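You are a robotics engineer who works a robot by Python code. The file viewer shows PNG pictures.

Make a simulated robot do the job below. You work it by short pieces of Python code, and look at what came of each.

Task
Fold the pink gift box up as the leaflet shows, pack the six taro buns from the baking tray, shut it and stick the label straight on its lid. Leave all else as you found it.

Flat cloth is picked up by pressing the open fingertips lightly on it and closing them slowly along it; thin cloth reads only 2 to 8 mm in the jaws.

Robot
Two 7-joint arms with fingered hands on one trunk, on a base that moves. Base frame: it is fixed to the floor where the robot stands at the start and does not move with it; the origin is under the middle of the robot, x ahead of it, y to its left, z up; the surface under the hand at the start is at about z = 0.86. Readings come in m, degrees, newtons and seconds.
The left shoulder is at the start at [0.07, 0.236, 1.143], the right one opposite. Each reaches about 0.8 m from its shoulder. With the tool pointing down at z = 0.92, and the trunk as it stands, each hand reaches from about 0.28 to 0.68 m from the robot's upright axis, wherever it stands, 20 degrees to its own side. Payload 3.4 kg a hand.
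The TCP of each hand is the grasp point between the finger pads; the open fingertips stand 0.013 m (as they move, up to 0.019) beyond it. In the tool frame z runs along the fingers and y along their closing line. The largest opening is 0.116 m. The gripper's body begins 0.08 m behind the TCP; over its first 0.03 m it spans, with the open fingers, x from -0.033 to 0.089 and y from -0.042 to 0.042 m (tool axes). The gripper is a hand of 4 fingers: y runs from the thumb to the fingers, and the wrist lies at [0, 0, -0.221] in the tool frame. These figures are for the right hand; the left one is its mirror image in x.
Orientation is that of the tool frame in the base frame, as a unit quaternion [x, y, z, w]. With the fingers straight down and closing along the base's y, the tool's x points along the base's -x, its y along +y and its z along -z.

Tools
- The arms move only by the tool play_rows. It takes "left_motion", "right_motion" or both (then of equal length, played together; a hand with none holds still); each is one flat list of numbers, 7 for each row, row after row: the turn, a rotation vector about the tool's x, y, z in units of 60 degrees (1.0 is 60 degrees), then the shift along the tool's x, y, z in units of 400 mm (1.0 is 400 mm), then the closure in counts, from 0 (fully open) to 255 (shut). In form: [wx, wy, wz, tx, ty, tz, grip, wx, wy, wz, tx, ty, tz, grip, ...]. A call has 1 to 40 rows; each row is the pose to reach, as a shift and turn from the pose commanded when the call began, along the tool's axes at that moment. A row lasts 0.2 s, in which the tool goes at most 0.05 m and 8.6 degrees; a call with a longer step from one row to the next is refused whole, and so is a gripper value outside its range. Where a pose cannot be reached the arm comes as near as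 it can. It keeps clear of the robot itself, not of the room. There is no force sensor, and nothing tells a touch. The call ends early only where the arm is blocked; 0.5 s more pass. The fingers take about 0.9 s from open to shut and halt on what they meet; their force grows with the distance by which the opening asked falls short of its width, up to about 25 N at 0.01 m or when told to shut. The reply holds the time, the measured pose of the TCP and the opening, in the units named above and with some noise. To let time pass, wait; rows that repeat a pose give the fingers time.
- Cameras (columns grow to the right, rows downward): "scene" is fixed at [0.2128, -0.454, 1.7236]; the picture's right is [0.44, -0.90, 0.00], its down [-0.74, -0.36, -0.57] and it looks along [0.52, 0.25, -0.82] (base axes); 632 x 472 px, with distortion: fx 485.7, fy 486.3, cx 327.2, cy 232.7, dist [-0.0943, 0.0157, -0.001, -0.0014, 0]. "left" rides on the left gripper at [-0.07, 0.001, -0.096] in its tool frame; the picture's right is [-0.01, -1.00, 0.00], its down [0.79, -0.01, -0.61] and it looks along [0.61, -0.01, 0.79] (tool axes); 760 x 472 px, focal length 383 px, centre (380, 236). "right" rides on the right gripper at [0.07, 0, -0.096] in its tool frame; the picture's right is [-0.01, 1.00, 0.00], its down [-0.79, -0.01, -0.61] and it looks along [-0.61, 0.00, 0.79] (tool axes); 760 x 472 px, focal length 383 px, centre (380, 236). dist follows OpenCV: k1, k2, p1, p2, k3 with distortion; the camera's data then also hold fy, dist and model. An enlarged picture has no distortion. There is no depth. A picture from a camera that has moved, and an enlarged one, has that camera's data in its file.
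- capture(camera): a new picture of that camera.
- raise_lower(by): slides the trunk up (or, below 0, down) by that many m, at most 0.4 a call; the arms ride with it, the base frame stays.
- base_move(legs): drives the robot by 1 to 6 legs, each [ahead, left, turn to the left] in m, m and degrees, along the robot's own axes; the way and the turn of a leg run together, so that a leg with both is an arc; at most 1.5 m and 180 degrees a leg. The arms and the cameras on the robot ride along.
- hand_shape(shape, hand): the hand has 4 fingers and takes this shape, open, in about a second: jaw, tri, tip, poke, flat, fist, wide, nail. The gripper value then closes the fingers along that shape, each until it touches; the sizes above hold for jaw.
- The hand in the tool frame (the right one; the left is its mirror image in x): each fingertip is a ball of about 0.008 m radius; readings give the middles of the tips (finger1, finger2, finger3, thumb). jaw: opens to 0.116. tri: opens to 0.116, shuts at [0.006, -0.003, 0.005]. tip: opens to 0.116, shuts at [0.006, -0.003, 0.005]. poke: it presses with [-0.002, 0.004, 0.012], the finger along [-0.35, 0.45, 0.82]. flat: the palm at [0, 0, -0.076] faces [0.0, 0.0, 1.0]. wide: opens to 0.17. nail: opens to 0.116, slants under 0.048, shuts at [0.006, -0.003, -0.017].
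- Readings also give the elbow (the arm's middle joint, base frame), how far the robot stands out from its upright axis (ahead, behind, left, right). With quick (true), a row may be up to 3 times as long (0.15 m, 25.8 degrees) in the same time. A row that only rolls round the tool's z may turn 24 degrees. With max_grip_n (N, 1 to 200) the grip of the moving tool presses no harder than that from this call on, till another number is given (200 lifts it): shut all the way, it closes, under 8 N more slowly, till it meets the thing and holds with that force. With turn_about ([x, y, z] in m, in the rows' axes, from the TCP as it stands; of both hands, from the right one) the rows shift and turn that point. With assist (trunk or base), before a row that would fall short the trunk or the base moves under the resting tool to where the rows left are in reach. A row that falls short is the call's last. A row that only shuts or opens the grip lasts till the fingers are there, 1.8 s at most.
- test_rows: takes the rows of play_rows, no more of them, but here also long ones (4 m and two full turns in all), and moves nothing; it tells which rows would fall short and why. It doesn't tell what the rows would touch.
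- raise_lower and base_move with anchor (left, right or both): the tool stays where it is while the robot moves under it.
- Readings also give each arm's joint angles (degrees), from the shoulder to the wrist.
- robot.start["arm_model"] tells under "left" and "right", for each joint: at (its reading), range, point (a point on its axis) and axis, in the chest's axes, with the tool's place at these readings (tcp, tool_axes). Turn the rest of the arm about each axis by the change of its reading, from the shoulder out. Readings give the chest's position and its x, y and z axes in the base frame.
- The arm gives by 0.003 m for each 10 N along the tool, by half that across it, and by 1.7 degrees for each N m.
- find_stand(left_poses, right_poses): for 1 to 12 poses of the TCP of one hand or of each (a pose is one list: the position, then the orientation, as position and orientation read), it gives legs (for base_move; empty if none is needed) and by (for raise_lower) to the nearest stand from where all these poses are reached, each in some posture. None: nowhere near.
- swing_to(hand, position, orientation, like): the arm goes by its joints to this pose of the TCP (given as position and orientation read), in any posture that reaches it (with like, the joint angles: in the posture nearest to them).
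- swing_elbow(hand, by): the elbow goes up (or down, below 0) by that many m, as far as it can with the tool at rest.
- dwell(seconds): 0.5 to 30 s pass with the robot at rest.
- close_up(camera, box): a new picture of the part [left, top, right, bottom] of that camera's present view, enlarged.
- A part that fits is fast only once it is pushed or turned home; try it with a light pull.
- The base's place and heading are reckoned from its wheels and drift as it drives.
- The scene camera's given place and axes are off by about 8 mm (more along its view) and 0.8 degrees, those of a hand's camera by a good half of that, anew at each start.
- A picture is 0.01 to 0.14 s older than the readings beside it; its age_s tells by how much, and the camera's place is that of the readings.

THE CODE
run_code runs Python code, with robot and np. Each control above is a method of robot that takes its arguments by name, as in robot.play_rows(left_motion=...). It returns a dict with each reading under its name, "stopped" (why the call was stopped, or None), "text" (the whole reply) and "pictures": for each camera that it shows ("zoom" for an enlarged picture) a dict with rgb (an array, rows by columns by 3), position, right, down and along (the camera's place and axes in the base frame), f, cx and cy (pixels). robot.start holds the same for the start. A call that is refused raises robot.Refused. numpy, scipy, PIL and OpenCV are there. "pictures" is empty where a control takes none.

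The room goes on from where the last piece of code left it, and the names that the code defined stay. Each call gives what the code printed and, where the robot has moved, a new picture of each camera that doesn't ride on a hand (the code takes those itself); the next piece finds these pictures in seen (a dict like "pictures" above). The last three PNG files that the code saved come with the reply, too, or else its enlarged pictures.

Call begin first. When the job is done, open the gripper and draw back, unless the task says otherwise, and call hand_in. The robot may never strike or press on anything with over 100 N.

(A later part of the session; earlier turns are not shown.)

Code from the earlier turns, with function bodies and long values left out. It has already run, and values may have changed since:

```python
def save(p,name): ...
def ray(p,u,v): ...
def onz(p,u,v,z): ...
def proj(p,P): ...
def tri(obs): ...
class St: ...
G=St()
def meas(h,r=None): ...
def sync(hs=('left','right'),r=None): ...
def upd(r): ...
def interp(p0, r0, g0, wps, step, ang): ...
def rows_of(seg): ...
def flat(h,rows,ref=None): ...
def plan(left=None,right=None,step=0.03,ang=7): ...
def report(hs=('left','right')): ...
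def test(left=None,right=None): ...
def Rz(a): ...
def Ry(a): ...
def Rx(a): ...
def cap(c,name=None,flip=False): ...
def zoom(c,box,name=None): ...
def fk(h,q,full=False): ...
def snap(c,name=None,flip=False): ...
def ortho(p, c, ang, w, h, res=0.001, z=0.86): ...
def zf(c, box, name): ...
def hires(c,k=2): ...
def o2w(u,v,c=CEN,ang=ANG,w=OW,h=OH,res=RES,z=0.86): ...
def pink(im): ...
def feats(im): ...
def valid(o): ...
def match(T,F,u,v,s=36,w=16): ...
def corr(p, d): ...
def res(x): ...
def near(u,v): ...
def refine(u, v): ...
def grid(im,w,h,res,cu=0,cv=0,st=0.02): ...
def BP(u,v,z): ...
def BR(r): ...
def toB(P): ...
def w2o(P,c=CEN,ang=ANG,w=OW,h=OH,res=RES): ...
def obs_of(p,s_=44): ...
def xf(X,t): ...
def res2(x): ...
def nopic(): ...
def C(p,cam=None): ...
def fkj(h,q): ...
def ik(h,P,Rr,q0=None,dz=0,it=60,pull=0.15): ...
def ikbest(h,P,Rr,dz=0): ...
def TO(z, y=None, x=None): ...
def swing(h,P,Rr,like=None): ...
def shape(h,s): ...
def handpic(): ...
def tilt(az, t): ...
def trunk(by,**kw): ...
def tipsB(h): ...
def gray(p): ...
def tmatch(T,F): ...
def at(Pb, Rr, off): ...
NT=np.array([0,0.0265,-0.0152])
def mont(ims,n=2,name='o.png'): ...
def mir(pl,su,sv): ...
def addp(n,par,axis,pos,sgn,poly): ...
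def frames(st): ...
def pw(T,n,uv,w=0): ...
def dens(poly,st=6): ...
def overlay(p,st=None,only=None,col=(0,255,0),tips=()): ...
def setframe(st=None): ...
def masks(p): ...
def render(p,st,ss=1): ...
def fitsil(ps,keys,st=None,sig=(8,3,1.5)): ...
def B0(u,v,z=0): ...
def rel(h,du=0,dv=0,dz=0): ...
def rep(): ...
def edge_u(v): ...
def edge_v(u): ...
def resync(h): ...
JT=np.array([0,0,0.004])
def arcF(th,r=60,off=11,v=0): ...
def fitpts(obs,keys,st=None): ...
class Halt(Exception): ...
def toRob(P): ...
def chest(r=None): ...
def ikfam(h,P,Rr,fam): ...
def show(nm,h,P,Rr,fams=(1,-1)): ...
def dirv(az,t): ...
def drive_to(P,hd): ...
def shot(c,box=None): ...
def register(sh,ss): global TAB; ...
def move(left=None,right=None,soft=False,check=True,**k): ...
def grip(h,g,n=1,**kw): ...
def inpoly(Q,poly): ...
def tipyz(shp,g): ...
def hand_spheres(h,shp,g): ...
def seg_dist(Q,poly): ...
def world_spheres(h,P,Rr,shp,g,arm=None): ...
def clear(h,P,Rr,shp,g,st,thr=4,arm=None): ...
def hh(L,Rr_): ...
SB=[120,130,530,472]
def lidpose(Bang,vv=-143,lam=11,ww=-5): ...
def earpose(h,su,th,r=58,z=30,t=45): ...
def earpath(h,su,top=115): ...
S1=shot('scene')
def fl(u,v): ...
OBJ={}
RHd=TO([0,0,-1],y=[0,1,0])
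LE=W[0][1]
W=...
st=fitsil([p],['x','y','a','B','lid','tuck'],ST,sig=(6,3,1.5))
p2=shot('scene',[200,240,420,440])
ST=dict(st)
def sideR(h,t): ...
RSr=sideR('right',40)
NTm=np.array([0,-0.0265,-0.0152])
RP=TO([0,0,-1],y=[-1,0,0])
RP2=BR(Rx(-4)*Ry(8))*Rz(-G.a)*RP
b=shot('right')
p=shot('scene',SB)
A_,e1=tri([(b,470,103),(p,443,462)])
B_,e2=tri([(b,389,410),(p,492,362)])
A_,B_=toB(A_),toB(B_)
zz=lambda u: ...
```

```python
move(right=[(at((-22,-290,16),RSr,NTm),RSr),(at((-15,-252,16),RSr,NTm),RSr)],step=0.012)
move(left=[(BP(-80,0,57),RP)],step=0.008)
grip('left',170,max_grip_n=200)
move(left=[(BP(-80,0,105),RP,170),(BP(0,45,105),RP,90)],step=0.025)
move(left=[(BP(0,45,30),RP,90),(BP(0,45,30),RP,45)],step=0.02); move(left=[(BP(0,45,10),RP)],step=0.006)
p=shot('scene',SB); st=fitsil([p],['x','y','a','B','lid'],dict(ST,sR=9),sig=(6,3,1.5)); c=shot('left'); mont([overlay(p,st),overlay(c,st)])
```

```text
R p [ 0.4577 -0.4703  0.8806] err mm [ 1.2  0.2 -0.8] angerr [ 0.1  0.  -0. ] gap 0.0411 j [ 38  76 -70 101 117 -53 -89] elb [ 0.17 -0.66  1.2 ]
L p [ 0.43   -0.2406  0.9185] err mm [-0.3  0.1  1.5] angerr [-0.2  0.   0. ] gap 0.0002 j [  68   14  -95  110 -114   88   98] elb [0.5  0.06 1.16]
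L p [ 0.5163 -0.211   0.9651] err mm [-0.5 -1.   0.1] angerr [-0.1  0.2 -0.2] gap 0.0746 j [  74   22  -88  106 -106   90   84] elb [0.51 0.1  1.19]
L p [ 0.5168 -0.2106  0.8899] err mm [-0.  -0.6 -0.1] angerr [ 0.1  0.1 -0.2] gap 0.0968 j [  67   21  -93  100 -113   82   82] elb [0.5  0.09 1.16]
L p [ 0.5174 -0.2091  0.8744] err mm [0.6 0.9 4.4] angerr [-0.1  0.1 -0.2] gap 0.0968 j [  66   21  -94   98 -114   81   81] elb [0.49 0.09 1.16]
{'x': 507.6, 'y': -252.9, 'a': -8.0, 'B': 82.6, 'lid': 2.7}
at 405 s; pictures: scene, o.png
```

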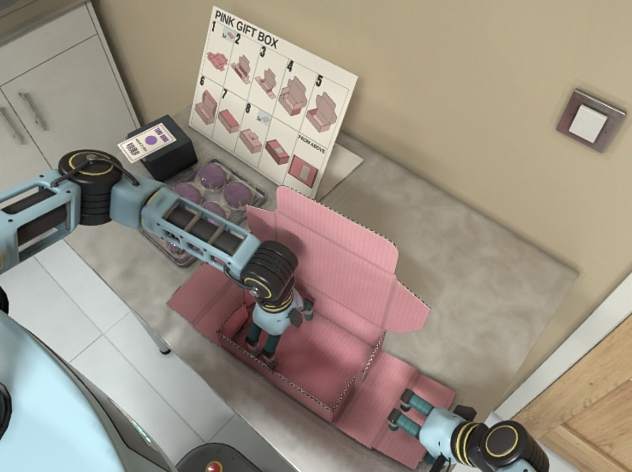

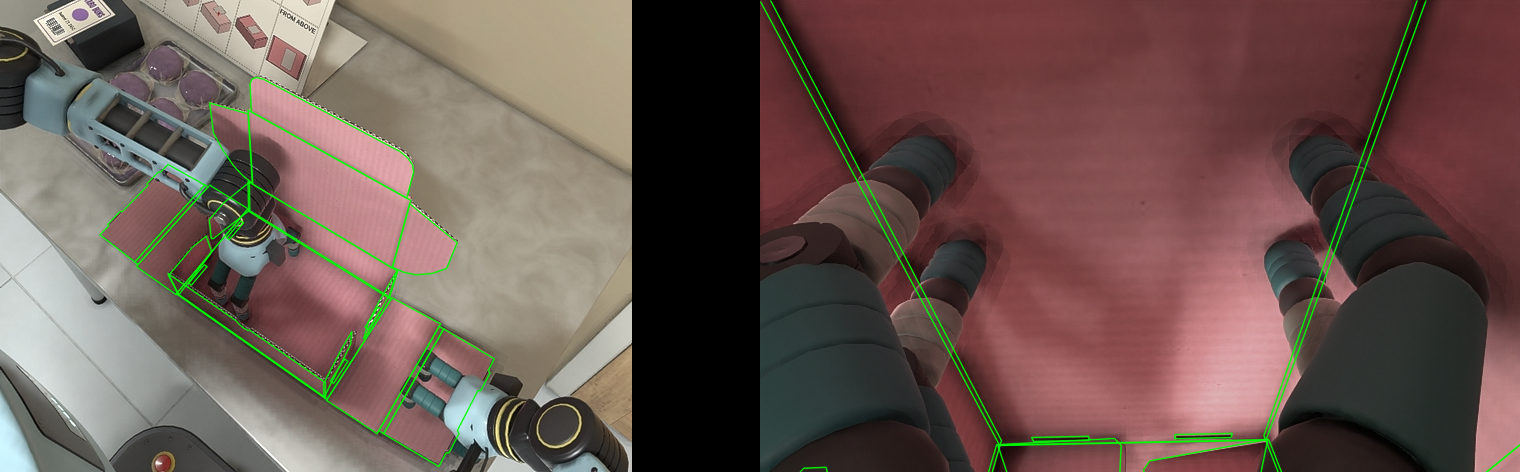

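```python
ST.update(x=st['x'],y=st['y'],a=st['a'],B=st['B'],lid=st['lid']); setframe()
def raisepose(h,ths,uu=-5,lam=None,t=None):
    n='L' if h=='left' else 'R'; sv=1 if h=='left' else -1
    lam=min(0.3*ths,9) if lam is None else lam
    st=dict(ST,**{'s'+n:ths,'t'+n:lam,'i'+n:lam}); T=frames(st)
    Rr=sideR(h,np.interp(ths,[10,90],[40,50]) if t is None else t); tip=pw(T,'i'+n,[(uu,sv*256,-9.4)])[0]
    # lower fingers are the pair lying lowest
    off=min((NT,NTm),key=lambda o:Rr.apply(o)[2])
    return tip-Rr.apply(off),Rr,st
q=G.last['right_joint angles']
for a_ in(10,30,60,90):
    P,Rr,st=raisepose('right',a_); q,e,m,pts=ik('right',P,Rr,q); print(a_,np.round(toB(P)),np.round(q),round(e,3),clear('right',P,Rr,'nail',165,st,6,pts[3]),hh((*G.cmd['left'],'jaw',45),(P,Rr,'nail',165)))
move(right=[raisepose('right',a_)[:2] for a_ in list(range(12,90,6))+[90]],step=0.012)
upd(robot.dwell(seconds=2))
p=shot('scene',[230,240,500,472]); b=shot('right'); st=raisepose('right',90)[2]; mont([overlay(p,st),overlay(b,st)])
```

```text
10 [  -5. -225.   27.] [ 34.  71. -61.  97. 115. -59. -89.] 0.0 {'iR:tip-x': 0, 'iR:tip-o': 0, 'iR:dist-o': 2} (207, 'palm', 'knuckle+o')
30 [  -5. -204.   82.] [ 32.  74. -53. 104. 116. -62. -82.] 0.0 {'iR:tip-x': 0, 'iR:tip-o': 0} (183, 'wrist', 'knuckle+o')
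60 [  -5. -153.  130.] [ 31.  72. -46. 112. 114. -63. -72.] 0.0 {'iR:tip-x': 0, 'iR:tip-o': 0} (126, 'wrist', 'knuckle+o')
90 [ -5. -86. 145.] [ 31.  63. -45. 116. 107. -61. -61.] 0.0 {'iR:tip-x': 0, 'iR:tip-o': 0} (63, 'wrist', 'knuckle+o')
R p [ 0.4902 -0.3388  1.0047] err mm [-0.6 -1.7 -0.4] angerr [-0.1 -0.3 -0.1] gap 0.0406 j [ 49  69 -66 117 115 -53 -65] elb [ 0.2  -0.66  1.2 ]
at 413 s; pictures: scene, o.png
```

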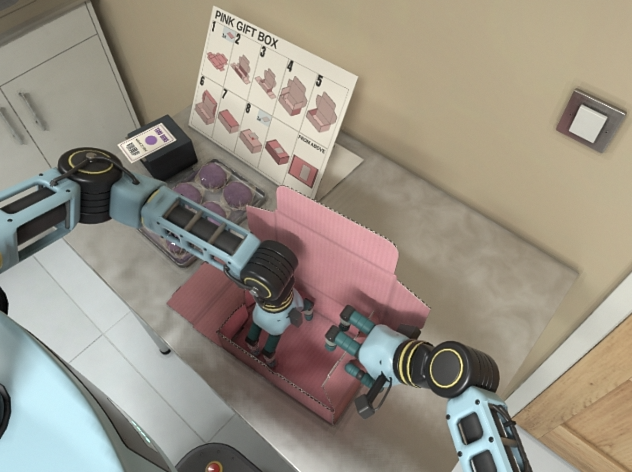

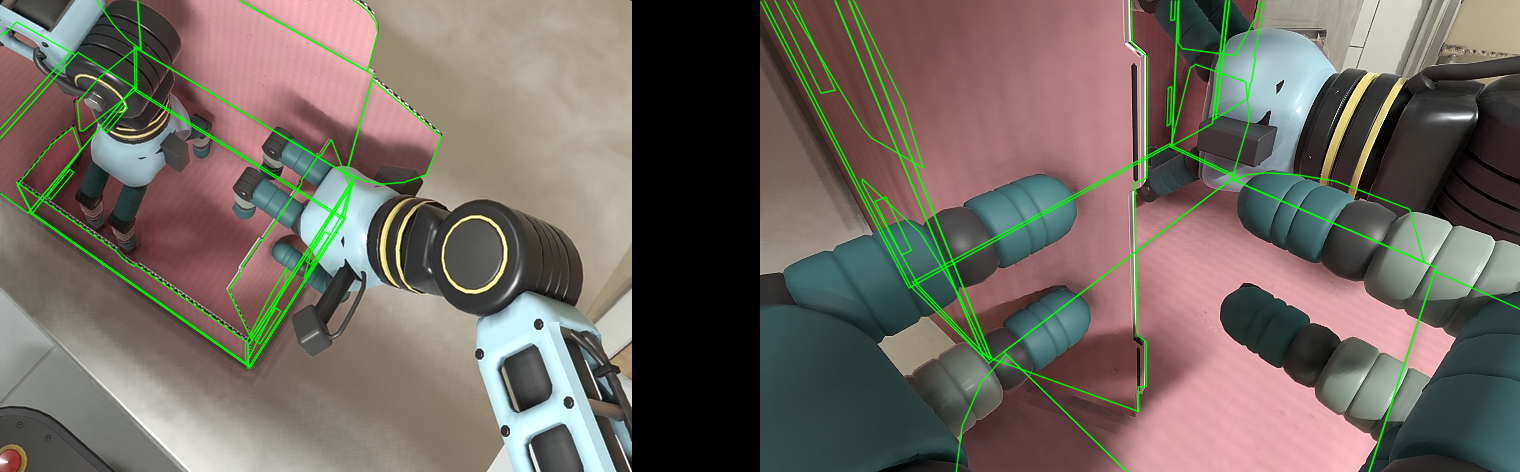

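```python
move(right=[raisepose('right',a_,lam=l)[:2] for a_,l in((84,5),(76,2),(68,0),(58,0))],step=0.012)
move(right=[(rel('right',0,-30,50),None)],quiet=True)
p=shot('scene',[230,240,500,472]); st=fitsil([p],['sR','iR'],dict(ST,sR=64,tR=0,iR=0),sig=(6,3,1.5)); ST.update(sR=st['sR'],iR=st['iR']); im1=overlay(p,st)
move(left=[(BP(0,45,110),RP,90),(BP(-20,220,130),RP,165)],step=0.025)
shape('left','nail'); grip('left',165)
shape('right','jaw')
RPr=TO([0,0,-1],y=[1,0,0])
for y_ in(1,-1):
    q,e,m,pts=ik('right',BP(-80,0,57),TO([0,0,-1],y=[y_,0,0])); print(y_,np.round(q),m,clear('right',BP(-80,0,57),TO([0,0,-1],y=[y_,0,0]),'jaw',170,ST,15,pts[3]))
mont([im1],1)
```

```text
R p [ 0.4781 -0.4227  0.9771] err mm [-0.7 -0.1 -0.6] angerr [0.1 0.  0. ] gap 0.0407 j [ 44  76 -64 110 121 -59 -79] elb [ 0.17 -0.66  1.21]
{'sR': 37.0, 'iR': 51.9}
L p [ 0.5181 -0.0308  0.9905] err mm [-0.3  1.4  0.5] angerr [-0.2  0.1 -0.2] gap 0.0393 j [  74   62  -84  130 -102   88   70] elb [0.44 0.26 1.23]
1 [ 65.  28. -93. 120.  64. -88.  90.] 24.19083691621747 {}
-1 [ 70.  27. -98. 120.  67. -85. -88.] 24.212117052070152 {}
at 423 s; pictures: scene, o.png
```

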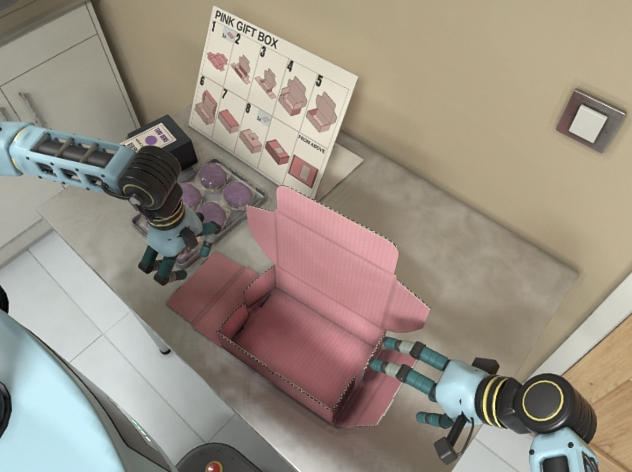

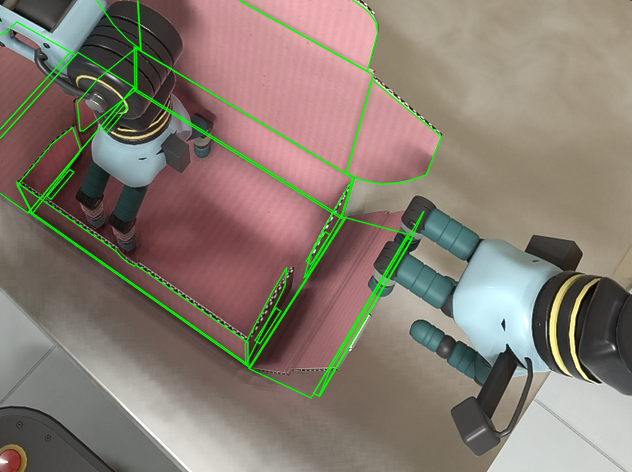

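```python
ST.update(sR=63,iR=0); ST=fitpts([(p,'sR',(-80,-196),(289,373)),(p,'iR',(-73,-273.5),(335,370))],['sR','iR'])
RP=TO([0,0,-1],y=[-1,0,0])
move(right=[(rel('right',0,-10,45),None,170),(BP(-70,-110,200),RP,170),(BP(-80,0,130),RP,170)],step=0.025)
move(right=[(BP(-80,0,57),RP,170)],step=0.02)
grip('right',255,max_grip_n=14)
move(right=[(BP(-80,0,60),RP),(BP(-98,-32,60),RP)],step=0.006)
p=shot('scene',SB); d_=Rz(G.a).apply([-18,-32,0]); st=dict(ST); st['x']+=d_[0]; st['y']+=d_[1]
st=fitsil([p],['x','y','a','B','lid'],st,sig=(4,2)); mont([overlay(p,st)],1)
```

```text
{'sR': 61.2, 'iR': 4.2} [-1.5  1.8  0.9 -1. ]
R p [ 0.4284 -0.2412  0.989 ] err mm [-0.   0.6 -1. ] angerr [ 0. -0. -0.] gap 0.0387 j [ 68  27 -82 125  72 -99 -88] elb [ 0.37 -0.54  1.17]
R p [ 0.4281 -0.242   0.9151] err mm [-0.3 -0.2 -1.9] angerr [ 0.   0.2 -0. ] gap 0.0387 j [ 62  28 -90 120  62 -91 -91] elb [ 0.35 -0.54  1.15]
R p [ 0.4075 -0.2721  0.92  ] err mm [ 1.4 -1.1  0. ] angerr [ 0.2 -0.  -0. ] gap 0.0014 j [ 62  36 -92 128  62 -90 -90] elb [ 0.33 -0.57  1.16]
{'x': 487.0, 'y': -282.0, 'a': -7.5, 'B': 83.1, 'lid': 0.6}
at 435 s; pictures: scene, o.png
```

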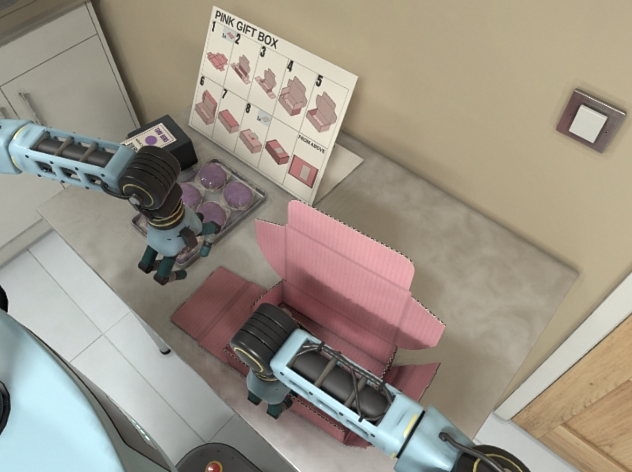

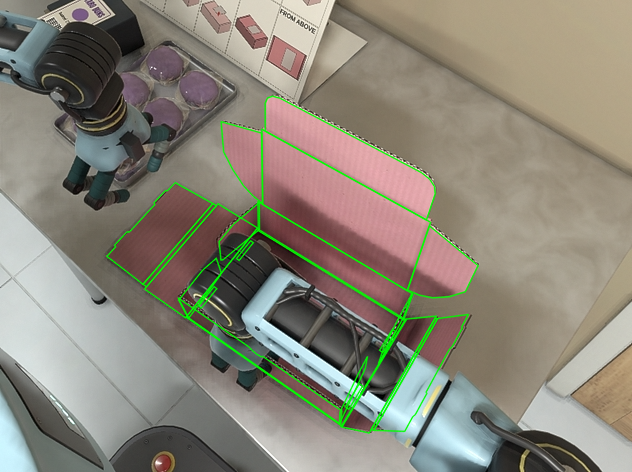

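```python
ST.update(x=st['x'],y=st['y'],a=st['a'],B=st['B'],lid=st['lid']); setframe()
OBJ['trayNR']=onz(S1,185,267,0.875); print(toB(OBJ['trayNR']),toB(OBJ['trayNL']),toB(meas('right')[0]))
RSl=sideR('left',40); NL=min((NT,NTm),key=lambda o:RSl.apply(o)[2]); print(NL)
move(left=[(at((-35,305,90),RSl,NL),RSl),(at((-35,302,14),RSl,NL),RSl)],step=0.025); print(np.round(tipsB('left')))
P0,R0=G.cmd['right']; R1=BR(Rx(3)*Ry(8))*Rz(-G.a)*R0
move(right=[(rel('right',10,-3,26),R1)],step=0.008)
c=shot('left'); p=shot('scene',[150,230,370,420]); mont([c,p])
```

```text
[ 24.7618 321.7888  15.    ] [ 46.7184 501.5025   9.9217] [-80.1176  -0.4823  60.    ]
[ 0.     -0.0265 -0.0152]
L p [ 0.4868 -0.0062  0.8803] err mm [-0.9  1.7  0.9] angerr [ 0.  -0.1 -0.1] gap 0.0405 j [ 48  83 -90 119 -70  35 103] elb [0.34 0.32 1.22]
[[-55. 264.  49.]
 [-18. 263.  50.]
 [-16. 303.  16.]
 [-55. 302.  15.]]
R p [ 0.416  -0.2757  0.945 ] err mm [ 0.3 -0.5 -1. ] angerr [-0.1  0.2  0.1] gap 0.0016 j [ 64  37 -86 124  75 -90 -98] elb [ 0.33 -0.58  1.17]
at 441 s; pictures: scene, o.png
```

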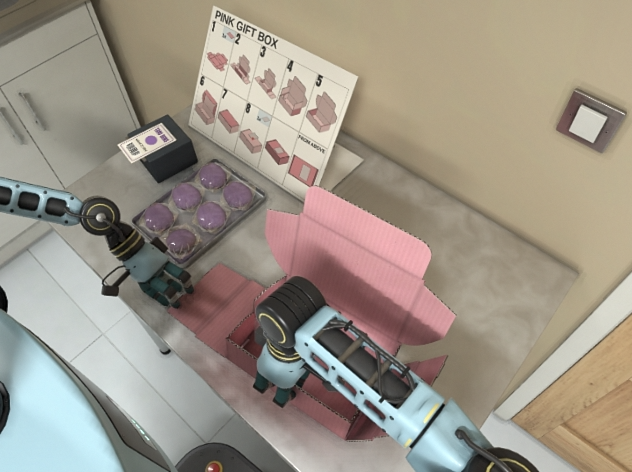

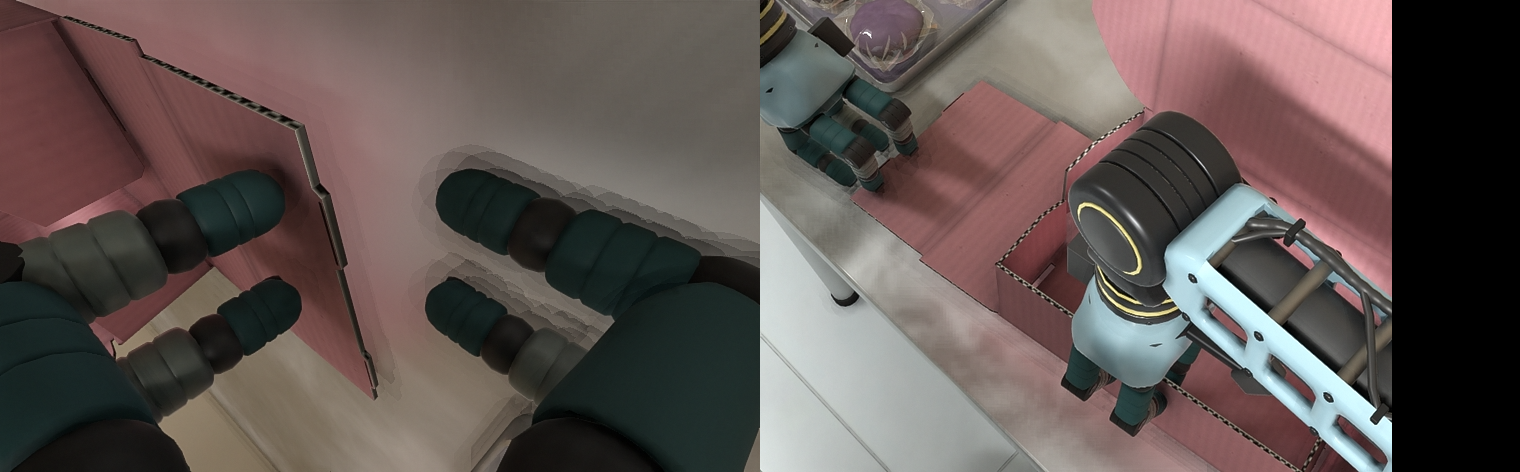

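```python
A_,e1=tri([(c,302,126),(p,93,199)]); B_,e2=tri([(c,377,397),(p,219,83)]); print(toB(A_),toB(B_),e1,e2)
assert toB(A_)[2]>26
move(left=[(at((-35,285,14),RSl,NL),RSl),(at((-30,250,14),RSl,NL),RSl)],step=0.012)
move(right=[(BP(-80,0,58),R0)],step=0.008)
grip('right',170,max_grip_n=200)
RP=TO([0,0,-1],y=[-1,0,0])
move(right=[(BP(-80,0,105),RP,170),(BP(0,-40,105),RP,90)],step=0.025)
move(right=[(BP(0,-40,30),RP,90),(BP(0,-40,30),RP,45)],step=0.02); move(right=[(BP(0,-40,10),RP)],step=0.006)
p=shot('scene',SB); st=fitsil([p],['x','y','a','B','lid'],dict(ST,sL=8),sig=(4,2)); b=shot('right'); mont([overlay(p,st),overlay(b,st)])
```

```text
[-70.4028 269.8421  34.9481] [ 69.524  272.4724  11.6175] [0.00020255383480701124, 0.00020255383480722274] [0.0009792624047167337, 0.0009792624047167756]
L p [ 0.4862 -0.059   0.8796] err mm [0.3 1.1 0.2] angerr [ 0.  -0.1 -0.1] gap 0.0405 j [ 54  75 -95 121 -82  33 120] elb [0.37 0.31 1.21]
R p [ 0.4079 -0.2719  0.9182] err mm [ 0.2 -0.3  0.2] angerr [ 0.3 -0.   0.1] gap 0.0016 j [ 62  36 -91 128  61 -90 -91] elb [ 0.33 -0.57  1.16]
R p [ 0.4846 -0.322   0.9651] err mm [ 2.8 -0.3  0.1] angerr [0.1 0.1 0.1] gap 0.0739 j [  69   40  -83  118   72  -92 -107] elb [ 0.33 -0.59  1.19]
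R p [ 0.4818 -0.3226  0.889 ] err mm [ 0.  -0.9 -1. ] angerr [-0.2  0.2  0.1] gap 0.0948 j [  62   39  -89  112   63  -84 -109] elb [ 0.32 -0.58  1.16]
R p [ 0.4832 -0.3221  0.8747] err mm [ 1.4 -0.4  4.7] angerr [-0.2  0.2  0.1] gap 0.0949 j [  60   38  -89  110   62  -82 -110] elb [ 0.32 -0.58  1.15]
{'x': 487.6, 'y': -281.4, 'a': -7.7, 'B': 83.4, 'lid': 2.5}
at 450 s; pictures: scene, o.png
```

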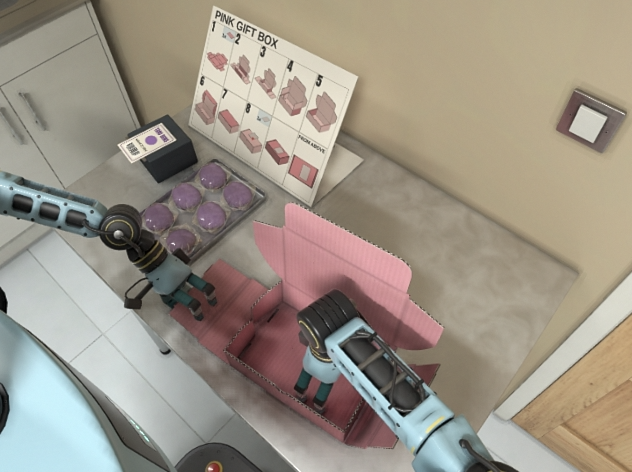

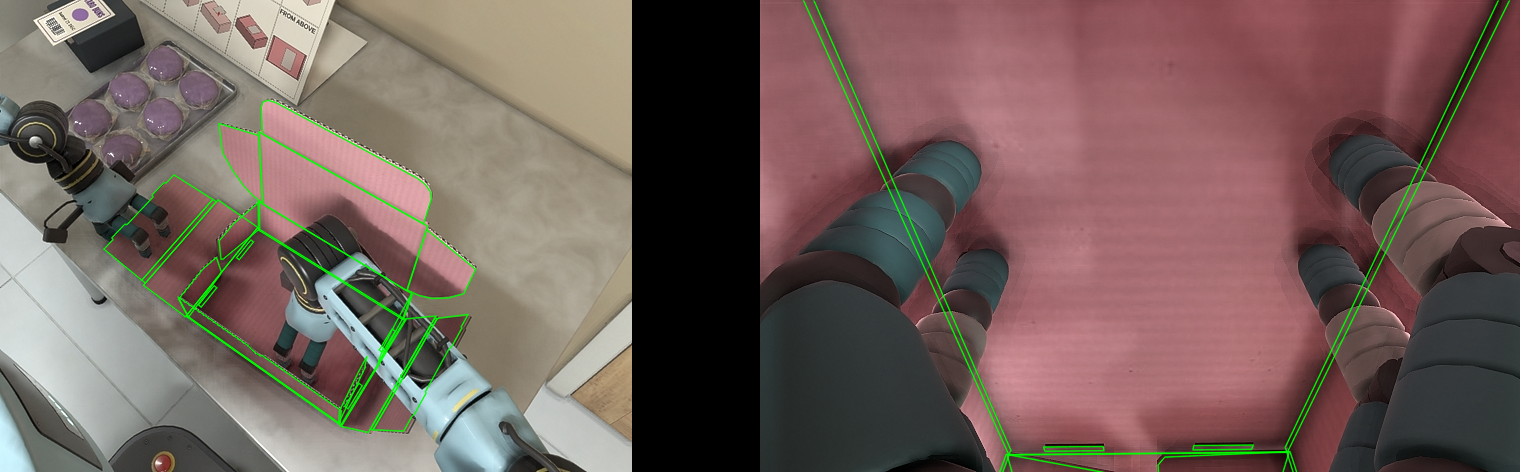

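```python
ST.update(x=st['x'],y=st['y'],a=st['a'],B=st['B'],lid=st['lid']); setframe()
q=G.last['left_joint angles']
for a_ in(10,50,90):
    P,Rr,st=raisepose('left',a_,uu=-12); q,e,m,pts=ik('left',P,Rr,q); print(a_,np.round(toB(P)),np.round(q),round(e,3),clear('left',P,Rr,'nail',165,st,6,pts[3]),hh((P,Rr,'nail',165),(*G.cmd['right'],'jaw',45)))
move(left=[raisepose('left',a_,uu=u_)[:2] for a_,u_ in zip(list(range(12,90,6))+[90],np.linspace(-25,-8,14))],step=0.012)
upd(robot.dwell(seconds=2))
p=shot('scene',[190,220,400,420]); c=shot('left'); st=raisepose('left',90)[2]
move(left=[raisepose('left',a_,uu=-8,lam=l)[:2] for a_,l in((84,5),(76,2),(68,0),(58,0))],step=0.012)
move(left=[(rel('left',0,30,50),None)],quiet=True)
ST.update(sL=62,iL=3)
p2=shot('scene',[190,220,400,420])
mont([overlay(p,st),overlay(c,st),overlay(p2)])
```

```text
10 [-12. 225.  27.] [ 50.  74. -87. 117. -78.  37. 117.] 0.0 {'iL:tip-x': 0, 'iL:tip-o': 0, 'iL:dist-o': 2} (204, 'knuckle+x', 'palm')
50 [-12. 173. 117.] [ 56.  74. -81. 127. -79.  42. 130.] 0.0 {'iL:tip-x': 0, 'iL:tip-o': 0} (143, 'knuckle+x', 'wrist')
90 [-12.  86. 145.] [ 57.  60. -80. 127. -90.  40. 148.] 0.0 {'iL:tip-x': 0, 'iL:tip-o': 0} (60, 'knuckle+x', 'wrist')
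L p [ 0.4908 -0.1958  1.005 ] err mm [-0.4 -0.4 -0.1] angerr [0.1 0.1 0.1] gap 0.0399 j [ 65  60 -88 127 -87  36 147] elb [0.43 0.26 1.2 ]
L p [ 0.5024 -0.109   0.9782] err mm [-0.4  0.8  0.5] angerr [-0.2  0.   0.1] gap 0.0407 j [ 60  75 -86 126 -74  40 127] elb [0.38 0.3  1.22]
at 462 s; pictures: scene, o.png
```

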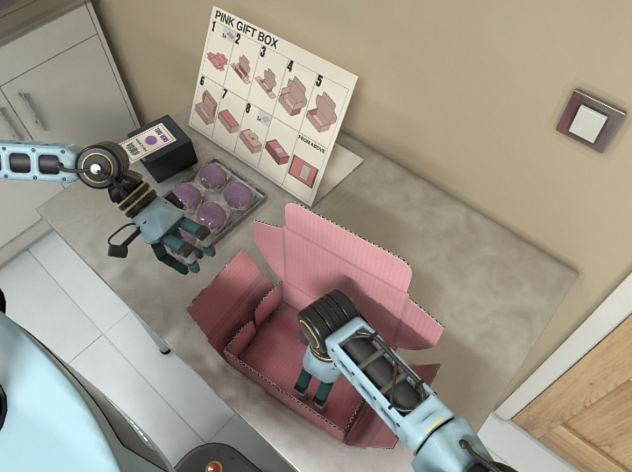

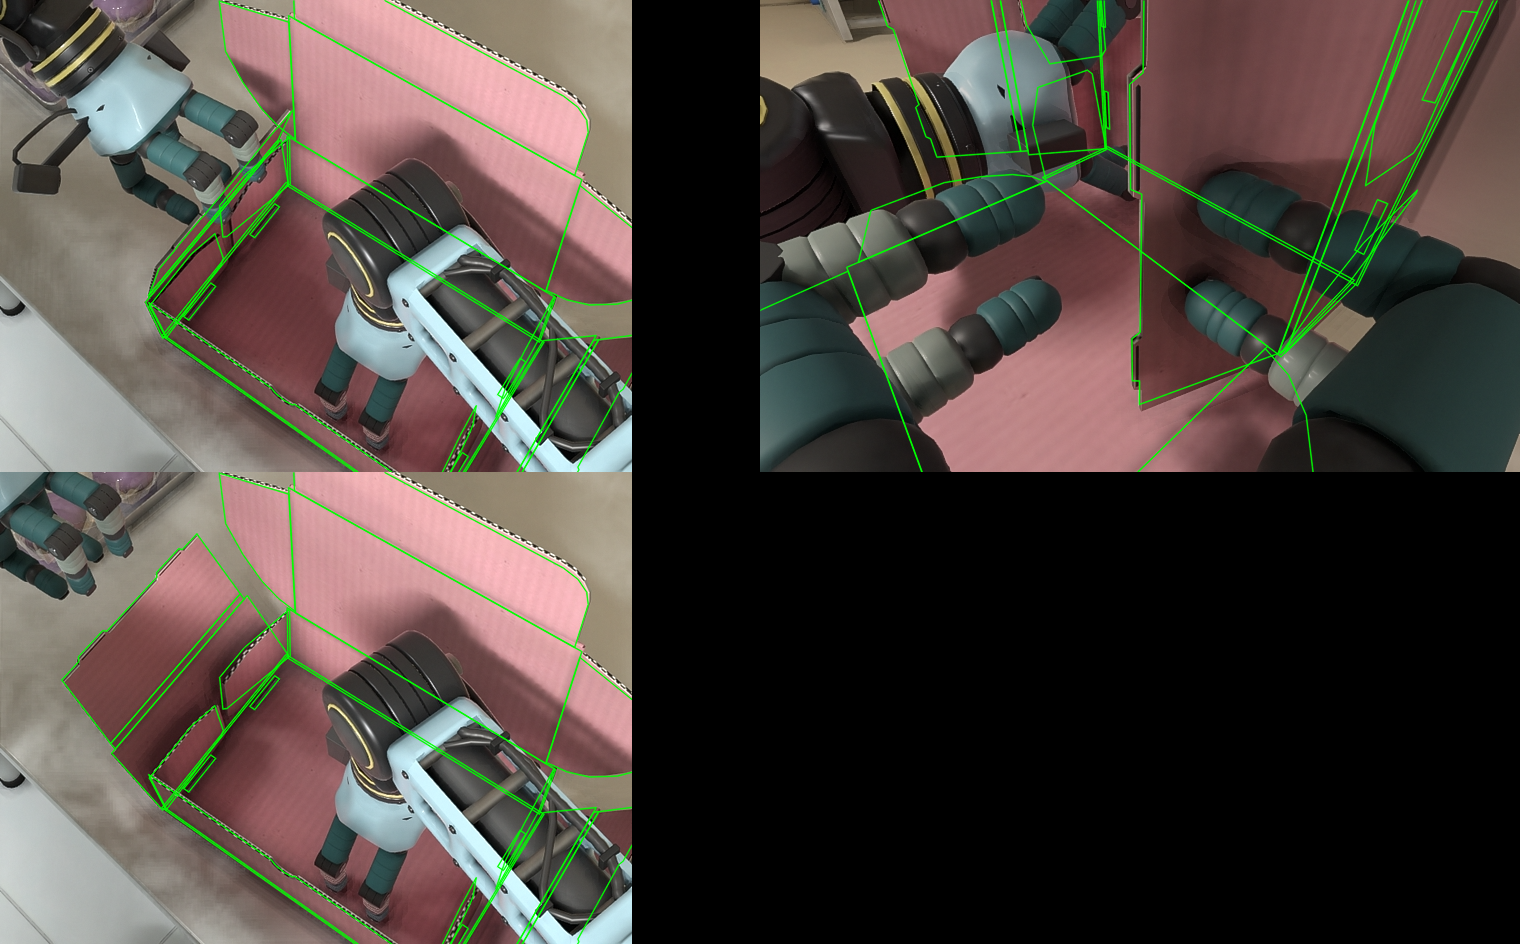

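```python
shape('left','jaw'); grip('left',255)
LE=sideR('left',55)
for c_ in(128,104): print(clear('left',BP(c_,152,150),LE,'jaw',255,ST,8))
move(left=[(BP(40,235,175),LE),(BP(130,235,160),LE),(BP(130,152,150),LE)])
move(left=[(BP(103,152,150),LE)],step=0.005)
p=shot('scene',SB); s1=fitsil([p],['B','lid'],dict(ST,B=90),sig=(4,2))
move(left=[(BP(130,152,150),LE)],step=0.004); move(left=[(BP(130,240,170),LE)],quiet=True)
p2=shot('scene',SB); s2=fitsil([p2],['B','lid'],dict(ST,B=88),sig=(4,2))
mont([overlay(p,s1),overlay(p2,s2)])
```

```text
{'dL:prox+o': 1, 'dL:knuckle+o': 2, 'dL:dist+o': 3}
{'dL:dist-o': -3, 'dL:tip-o': -2, 'dL:tip+o': -1, 'iL:knuckle-o': 2, 'iL:dist-o': 2}
L p [ 0.636  -0.1494  1.0096] err mm [-0.8 -1.2 -0.4] angerr [ 0.1 -0.1 -0.1] gap 0.0 j [ 67  55 -83  94 -51  50 108] elb [0.45 0.24 1.2 ]
L p [ 0.61   -0.1454  1.0083] err mm [-0.1 -0.8 -1.7] angerr [ 0.1 -0.1 -0.1] gap 0.0 j [ 66  59 -84 101 -53  46 110] elb [0.43 0.26 1.2 ]
{'B': 90.4, 'lid': 1.7}
L p [ 0.636  -0.1488  1.0098] err mm [-0.8 -0.6 -0.2] angerr [-0.   0.1 -0.1] gap 0.0 j [ 67  55 -82  94 -51  50 108] elb [0.45 0.24 1.2 ]
{'B': 90.5, 'lid': 1.5}
at 475 s; pictures: scene, o.png
```

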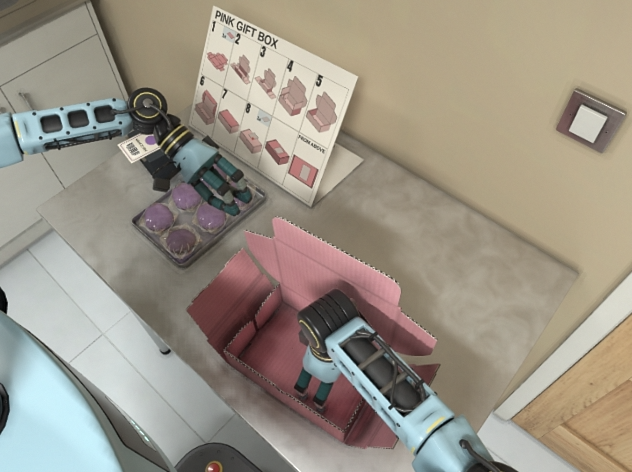

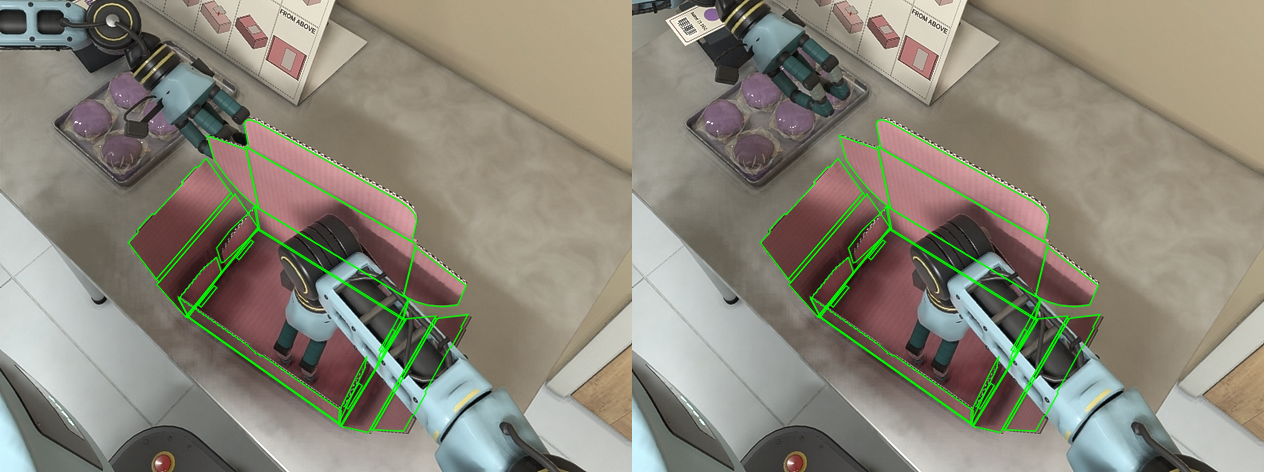

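```python
ST.update(B=90.5,lid=1.5); LE=sideR('left',45)
print(clear('left',BP(52,150,175),LE,'jaw',255,ST,8))
move(left=[(BP(30,245,200),LE),(BP(30,155,178),LE)]); move(left=[(BP(55,155,178),LE)],step=0.005); move(left=[(BP(20,160,180),LE),(BP(0,250,180),LE)],step=0.015)
p2=shot('scene',SB); s2=fitsil([p2],['B','lid'],dict(ST,B=88),sig=(4,2)); ST.update(B=s2['B'],lid=s2['lid'])
def rollgeo(beta,d):
    h=np.radians(beta/2); b_=np.radians(beta)
    c2=np.array([123-6.5*np.sin(h),74.4+6.5*np.cos(h)])
    return c2+d*np.array([-np.sin(b_),np.cos(b_)])+9.4*np.array([np.cos(b_),np.sin(b_)])
def twopt(h,A,Bp,uu=0):
    # A pusher tip (s,z), Bp outer tip (s,z)
    sv=1 if h=='left' else -1; A=np.array(A,float); Bp=np.array(Bp,float); e=(A-Bp); D=np.linalg.norm(e); e/=D
    z=np.array([-e[1],e[0]])  # pointing in / down
    Rr=TO([0,sv*z[0],z[1]],x=[sv,0,0]); m=(A+Bp)/2; g=255*(1-(D-16)/116)
    return at((uu,sv*m[0],m[1]),Rr,np.array([0,0,0.005])),Rr,float(np.clip(g,0,255))
def rollpose(h,beta,so=133,D=66):
    d=np.interp(beta,[0,45,90,110,135],[50,47,46,49,57]); A=rollgeo(beta,d)
    s_=so+np.interp(beta,[0,30,60],[18,6,0])
    dz=np.sqrt(max(0,D*D-(s_-A[0])**2)); return twopt(h,A,(s_,A[1]-dz))
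def rst(h,beta,s_=90):
    n='L' if h=='left' else 'R'; return dict(ST,**{'s'+n:s_,'t'+n:beta/2,'i'+n:beta/2})
q=G.last['left_joint angles']
for be in(0,20,45,70,90,110,125,135):
    P,Rr,g=rollpose('left',be); q,e,m,pts=ik('left',P,Rr,q); print(be,np.round(toB(P)),round(np.degrees(np.arccos(-Rr.apply([0,0,1])[2]))),round(g),np.round(q),round(e,3),clear('left',P,Rr,'jaw',g,rst('left',be),5,pts[3]),hh((P,Rr,'jaw',g),(*G.cmd['right'],'jaw',45)))
nopic()
```

```text
{'dL:dist+x': -8, 'dL:dist-x': -6, 'dL:tip+x': -6}
L p [ 0.5376 -0.1316  1.0399] err mm [-0.5  0.2  1.9] angerr [-0.1  0.2  0.3] gap 0.0 j [ 70  69 -82 124 -72  48 136] elb [0.41 0.29 1.23]
L p [ 0.5624 -0.1348  1.0387] err mm [-0.5  0.4  0.7] angerr [-0.1  0.2  0.3] gap 0.0 j [ 70  66 -81 117 -70  50 132] elb [0.42 0.28 1.23]
L p [ 0.5222 -0.0317  1.04  ] err mm [1.1 2.  0. ] angerr [-0.3  0.   0.3] gap 0.0 j [ 65  89 -79 127 -58  53 114] elb [0.33 0.33 1.26]
{'B': 87.4, 'lid': 1.8}
0 [  0. 146. 101.] 74 145 [ 42.  67. -81. 109. -23.  37.  67.] 0.0 {'iL:tip+o': 0, 'iL:tip+x': 0} (132, 'tip+x', 'palm')
20 [ -0. 133. 102.] 64 145 [ 51.  67. -86. 115. -44.  30.  91.] 0.0 {'iL:tip+x': 0, 'iL:tip+o': 0} (114, 'tip+x', 'palm')
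45 [ -0. 119.  98.] 50 145 [ 65.  63. -95. 121. -76.  31. 129.] 0.0 {'eBL:tip-x': -1, 'sL:tip-x': 4, 'sL:tip-o': 4, 'tL:tip-x': 5, 'tL:tip-o': 5, 'iL:tip+o': 0, 'iL:tip+x': 0} (94, 'tip+x', 'palm')
70 [ -0. 109.  90.] 35 145 [  58.   54.  -83.  122. -102.   51.  156.] 0.0 {'eFL:tip-o': 2, 'eBL:tip-x': -5, 'eBL:dist-x': 4, 'sL:tip-o': 1, 'sL:tip-x': 1, 'tL:tip-o': 3, 'tL:tip-x': 3, 'iL:tip+x': 0, 'iL:tip+o': 0} (79, 'tip+x', 'palm')
90 [ -0. 105.  80.] 23 145 [  39.   41.  -61.  120. -118.   79.  159.] 0.0 {'eFL:tip-o': 1, 'eBL:tip-x': -6, 'eBL:dist-x': 1, 'sL:tip-x': 1, 'sL:tip-o': 1, 'iL:tip+x': 0, 'iL:tip+o': 0} (70, 'knuckle+o', 'palm')
110 [ -0. 102.  68.] 12 145 [  36.   29.  -58.  115. -128.   96.  160.] 0.0 {'eFL:tip-o': 1, 'eBL:tip-x': -6, 'eBL:dist-x': -1, 'sL:tip-x': 1, 'sL:tip-o': 1, 'iL:tip+x': 0, 'iL:tip+o': 0} (57, 'knuckle+o', 'palm')
125 [  0. 101.  54.] 9 145 [  36.   27.  -60.  113. -131.   97.  161.] 0.0 {'eFL:tip-o': 1, 'eBL:tip-x': -6, 'eBL:dist-x': -2, 'sL:tip-x': 1, 'sL:tip-o': 1, 'iL:tip+x': 0, 'iL:tip+o': 0} (54, 'knuckle+o', 'palm')
135 [  0. 103.  38.] 17 145 [  27.   30.  -52.  114. -132.   89.  153.] 0.0 {'eFL:tip-o': 1, 'eBL:tip-x': -6, 'eBL:dist-x': 0, 'sL:tip-x': 1, 'sL:tip-o': 1, 'iL:tip+x': 0, 'iL:tip+o': 0} (63, 'knuckle+o', 'palm')
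at 481 s; pictures: scene, n.png
```

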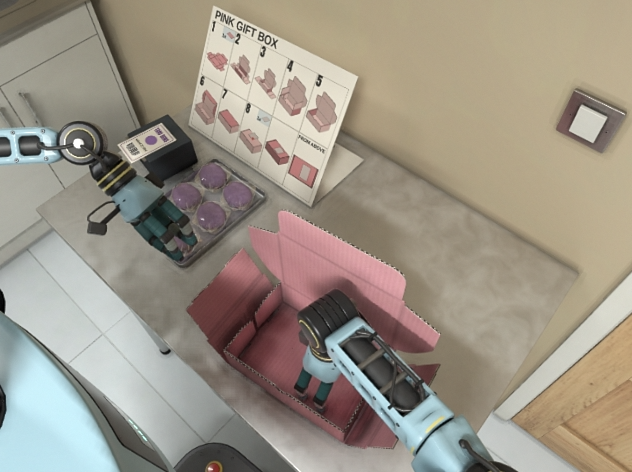

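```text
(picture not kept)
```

```python
def rollpose(h,beta,so=133,D=66):
    d=np.interp(beta,[0,45,90,110,125,138,150,162,172,180],[50,47,46,49,53,57,55,54,53,52]); A=rollgeo(beta,d)
    s_=so+np.interp(beta,[0,30,60],[18,6,0])
    dz=np.sqrt(max(0,D*D-(s_-A[0])**2))*np.interp(beta,[105,130],[1,0]); return twopt(h,A,(s_,A[1]-dz))
P,Rr,g=rollpose('left',0)
move(left=[(BP(-110,370,260),sideR('left',55))])
swing('left',BP(-110,370,260),sideR('left',55),[40,80,-50,125,120,-55,-70])
q=G.last['left_joint angles']
for be in(0,45,90,110,125,138,150,162,172,180):
    P,Rr,g=rollpose('left',be); q,e,m,pts=ik('left',P,Rr,q); print(be,np.round(toB(P)),round(np.degrees(np.arccos(-Rr.apply([0,0,1])[2]))),round(g),np.round(q),round(e,3),{k:v for k,v in clear('left',P,Rr,'jaw',g,rst('left',be),5,pts[3]).items() if 'tip' not in k and k[0]!='e'},hh((P,Rr,'jaw',g),(*G.cmd['right'],'jaw',45))[0])
nopic()
```

```text
L p [0.4273 0.0975 1.1197] err mm [-0.9 -2.5 -0.3] angerr [ 0.1 -0.  -0. ] gap 0.0 j [ 74 127 -85 130 -31  77  84] elb [0.16 0.33 1.31]
L p [0.4284 0.1011 1.1198] err mm [ 0.2  1.1 -0.2] angerr [0.2 0.2 0.2] gap 0.0 j [ 89 127 -94 130 142 -82 -89] elb [0.15 0.33 1.27]
0 [  0. 146. 101.] 74 145 [ 11.  60. -44. 109. 132. -45. -95.] 0.0 {} 132
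45 [ -0. 119.  98.] 50 145 [ 34.  60. -61. 121.  92. -44. -48.] 0.0 {} 94
90 [ -0. 105.  80.] 23 145 [ 51.  44. -73. 120.  67. -71. -17.] 0.0 {} 70
110 [  0. 102.  70.] 10 146 [ 63.  35. -86. 114.  67. -80.  -8.] 0.0 {} 55
125 [ -0. 101.  58.] 2 148 [ 70.  29. -94. 110.  69. -81.  -4.] 0.0 {'sL:dist-x': 5} 49
code82:11: RuntimeWarning: invalid value encountered in arccos
  P,Rr,g=rollpose('left',be); q,e,m,pts=ik('left',P,Rr,q); print(be,np.round(toB(P)),round(np.degrees(np.arccos(-Rr.apply([0,0,1])[2]))),round(g),np.round(q),round(e,3),{k:v for k,v in clear('left',P,Rr,'jaw',g,rst('left',be),5,pts[3]).items() if 'tip' not in k and k[0]!='e'},hh((P,Rr,'jaw',g),(*G.cmd['right'],'jaw',45))[0])
Traceback (most recent call last):
  File "code82", line 11, in <module>
    P,Rr,g=rollpose('left',be); q,e,m,pts=ik('left',P,Rr,q); print(be,np.round(toB(P)),round(np.degrees(np.arccos(-Rr.apply([0,0,1])[2]))),round(g),np.round(q),round(e,3),{k:v for k,v in clear('left',P,Rr,'jaw',g,rst('left',be),5,pts[3]).items() if 'tip' not in k and k[0]!='e'},hh((P,Rr,'jaw',g),(*G.cmd['right'],'jaw',45))[0])
                                                                                       ~~~~~^^^^^^^^^^^^^^^^^^^^^^^^^^^^^^^^^^^^^^^^^^^^^^
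ValueError: cannot convert float NaN to integer
at 488 s; pictures: scene
```

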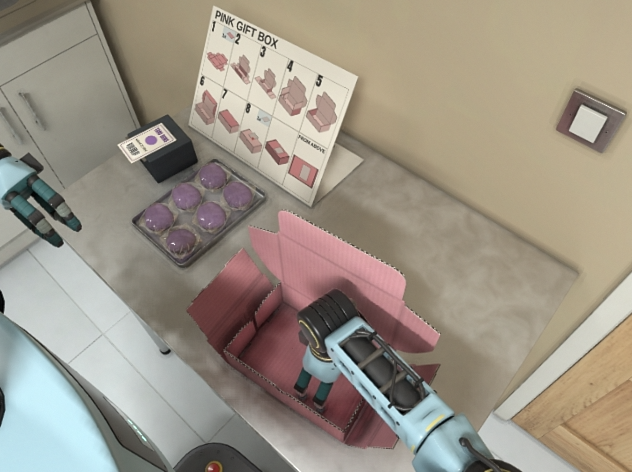

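```python
P,Rr,g=rollpose('left',0); o=Rz(G.a).apply([0,0.08,0])
move(left=[(P+o+[0,0,0.05],Rr,g),(P+o,Rr,g)])
move(left=[(P,Rr,g)],step=0.01)
move(left=[rollpose('left',be) for be in range(10,91,10)],step=0.008,ang=4)
p=shot('scene',[200,240,380,400]); c=shot('left'); st=rst('left',90); print(G.last['left_finger_gap'],np.round(tipsB('left'),1))
mont([overlay(p,st,only=['sL','tL','iL','F','B']),overlay(c,st,only=['sL','tL','iL','F','B']),p,c])
```

```text
L p [ 0.5168 -0.0571  0.9594] err mm [-1.2 -0.1 -1.2] angerr [-0.2 -0.1 -0.1] gap 0.0497 j [  44   77  -84  105  165  -49 -122] elb [0.36 0.32 1.2 ]
L p [ 0.5082 -0.1359  0.9589] err mm [ 0.9  0.3 -1.7] angerr [-0.2 -0.   0. ] gap 0.0498 j [  32   67  -70  110  150  -39 -108] elb [0.37 0.29 1.16]
L p [ 0.5022 -0.1791  0.9401] err mm [ 0.5 -1.4  0.2] angerr [-0.1 -0.   0.1] gap 0.0502 j [ 72  47 -95 121  74 -58 -12] elb [0.47 0.21 1.2 ]
0.0502 [[-19.1  70.7  88.8]
 [ 19.9  71.4  88.2]
 [ 19.4 131.1  62.5]
 [-18.1 131.8  63.2]]
at 497 s; pictures: scene, o.png
```

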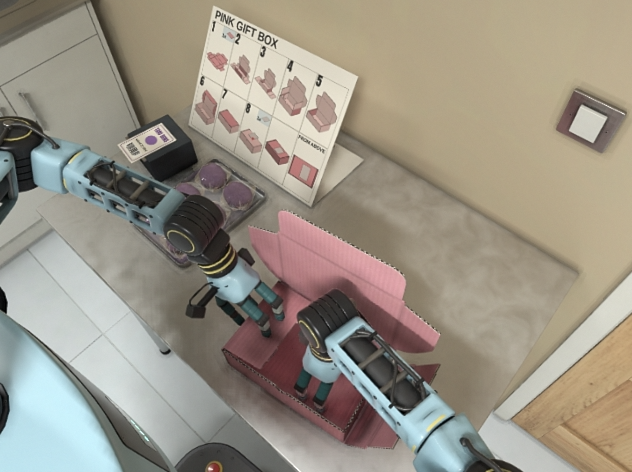

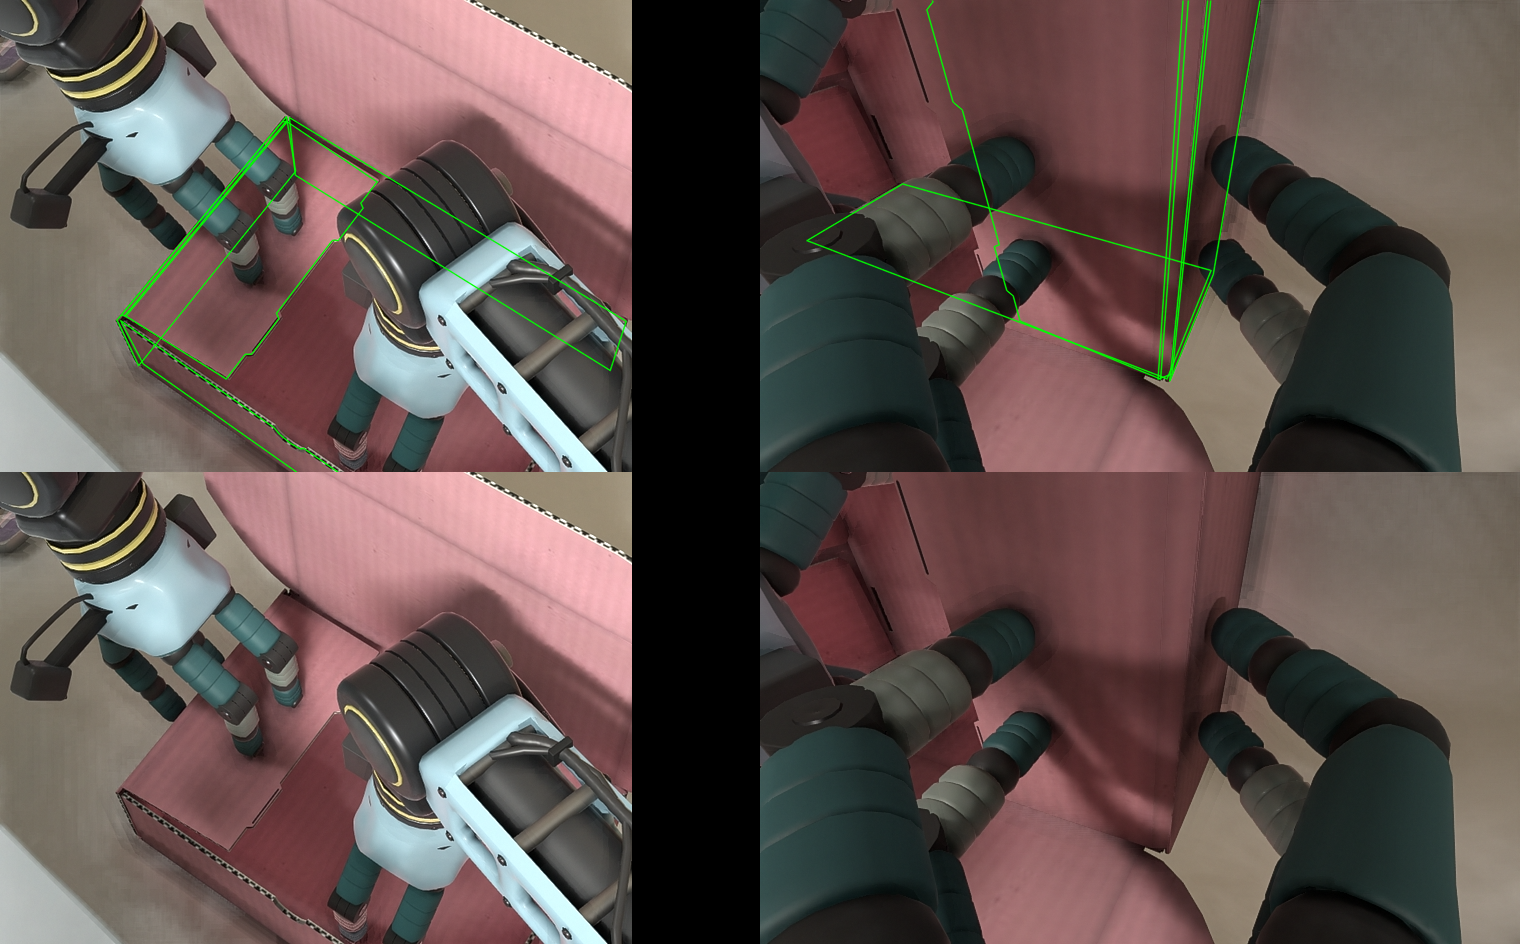

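```python
move(left=[rollpose('left',be,so=133.5) for be in (100,110,118,125,132,138,144,150,156,162)],step=0.006,ang=4)
p=shot('scene',[200,240,380,400]); c=shot('left'); st=rst('left',162); print(G.last['left_finger_gap'],np.round(tipsB('left'),1))
mont([overlay(p,st,only=['sL','tL','iL','floor']),overlay(c,st,only=['sL','tL','iL','floor']),p,c])
```

```text
L p [ 0.5011 -0.1708  0.8939] err mm [-1.6 -0.6  1.9] angerr [-0.3  0.1  0.1] gap 0.0266 j [  75   28 -102  109   70  -77   -2] elb [0.5  0.13 1.19]
0.0266 [[-20.4  95.3  30.4]
 [ 16.9  94.4  30.1]
 [ 17.8 128.3  30.8]
 [-20.2 129.4  31.1]]
at 502 s; pictures: scene, o.png
```

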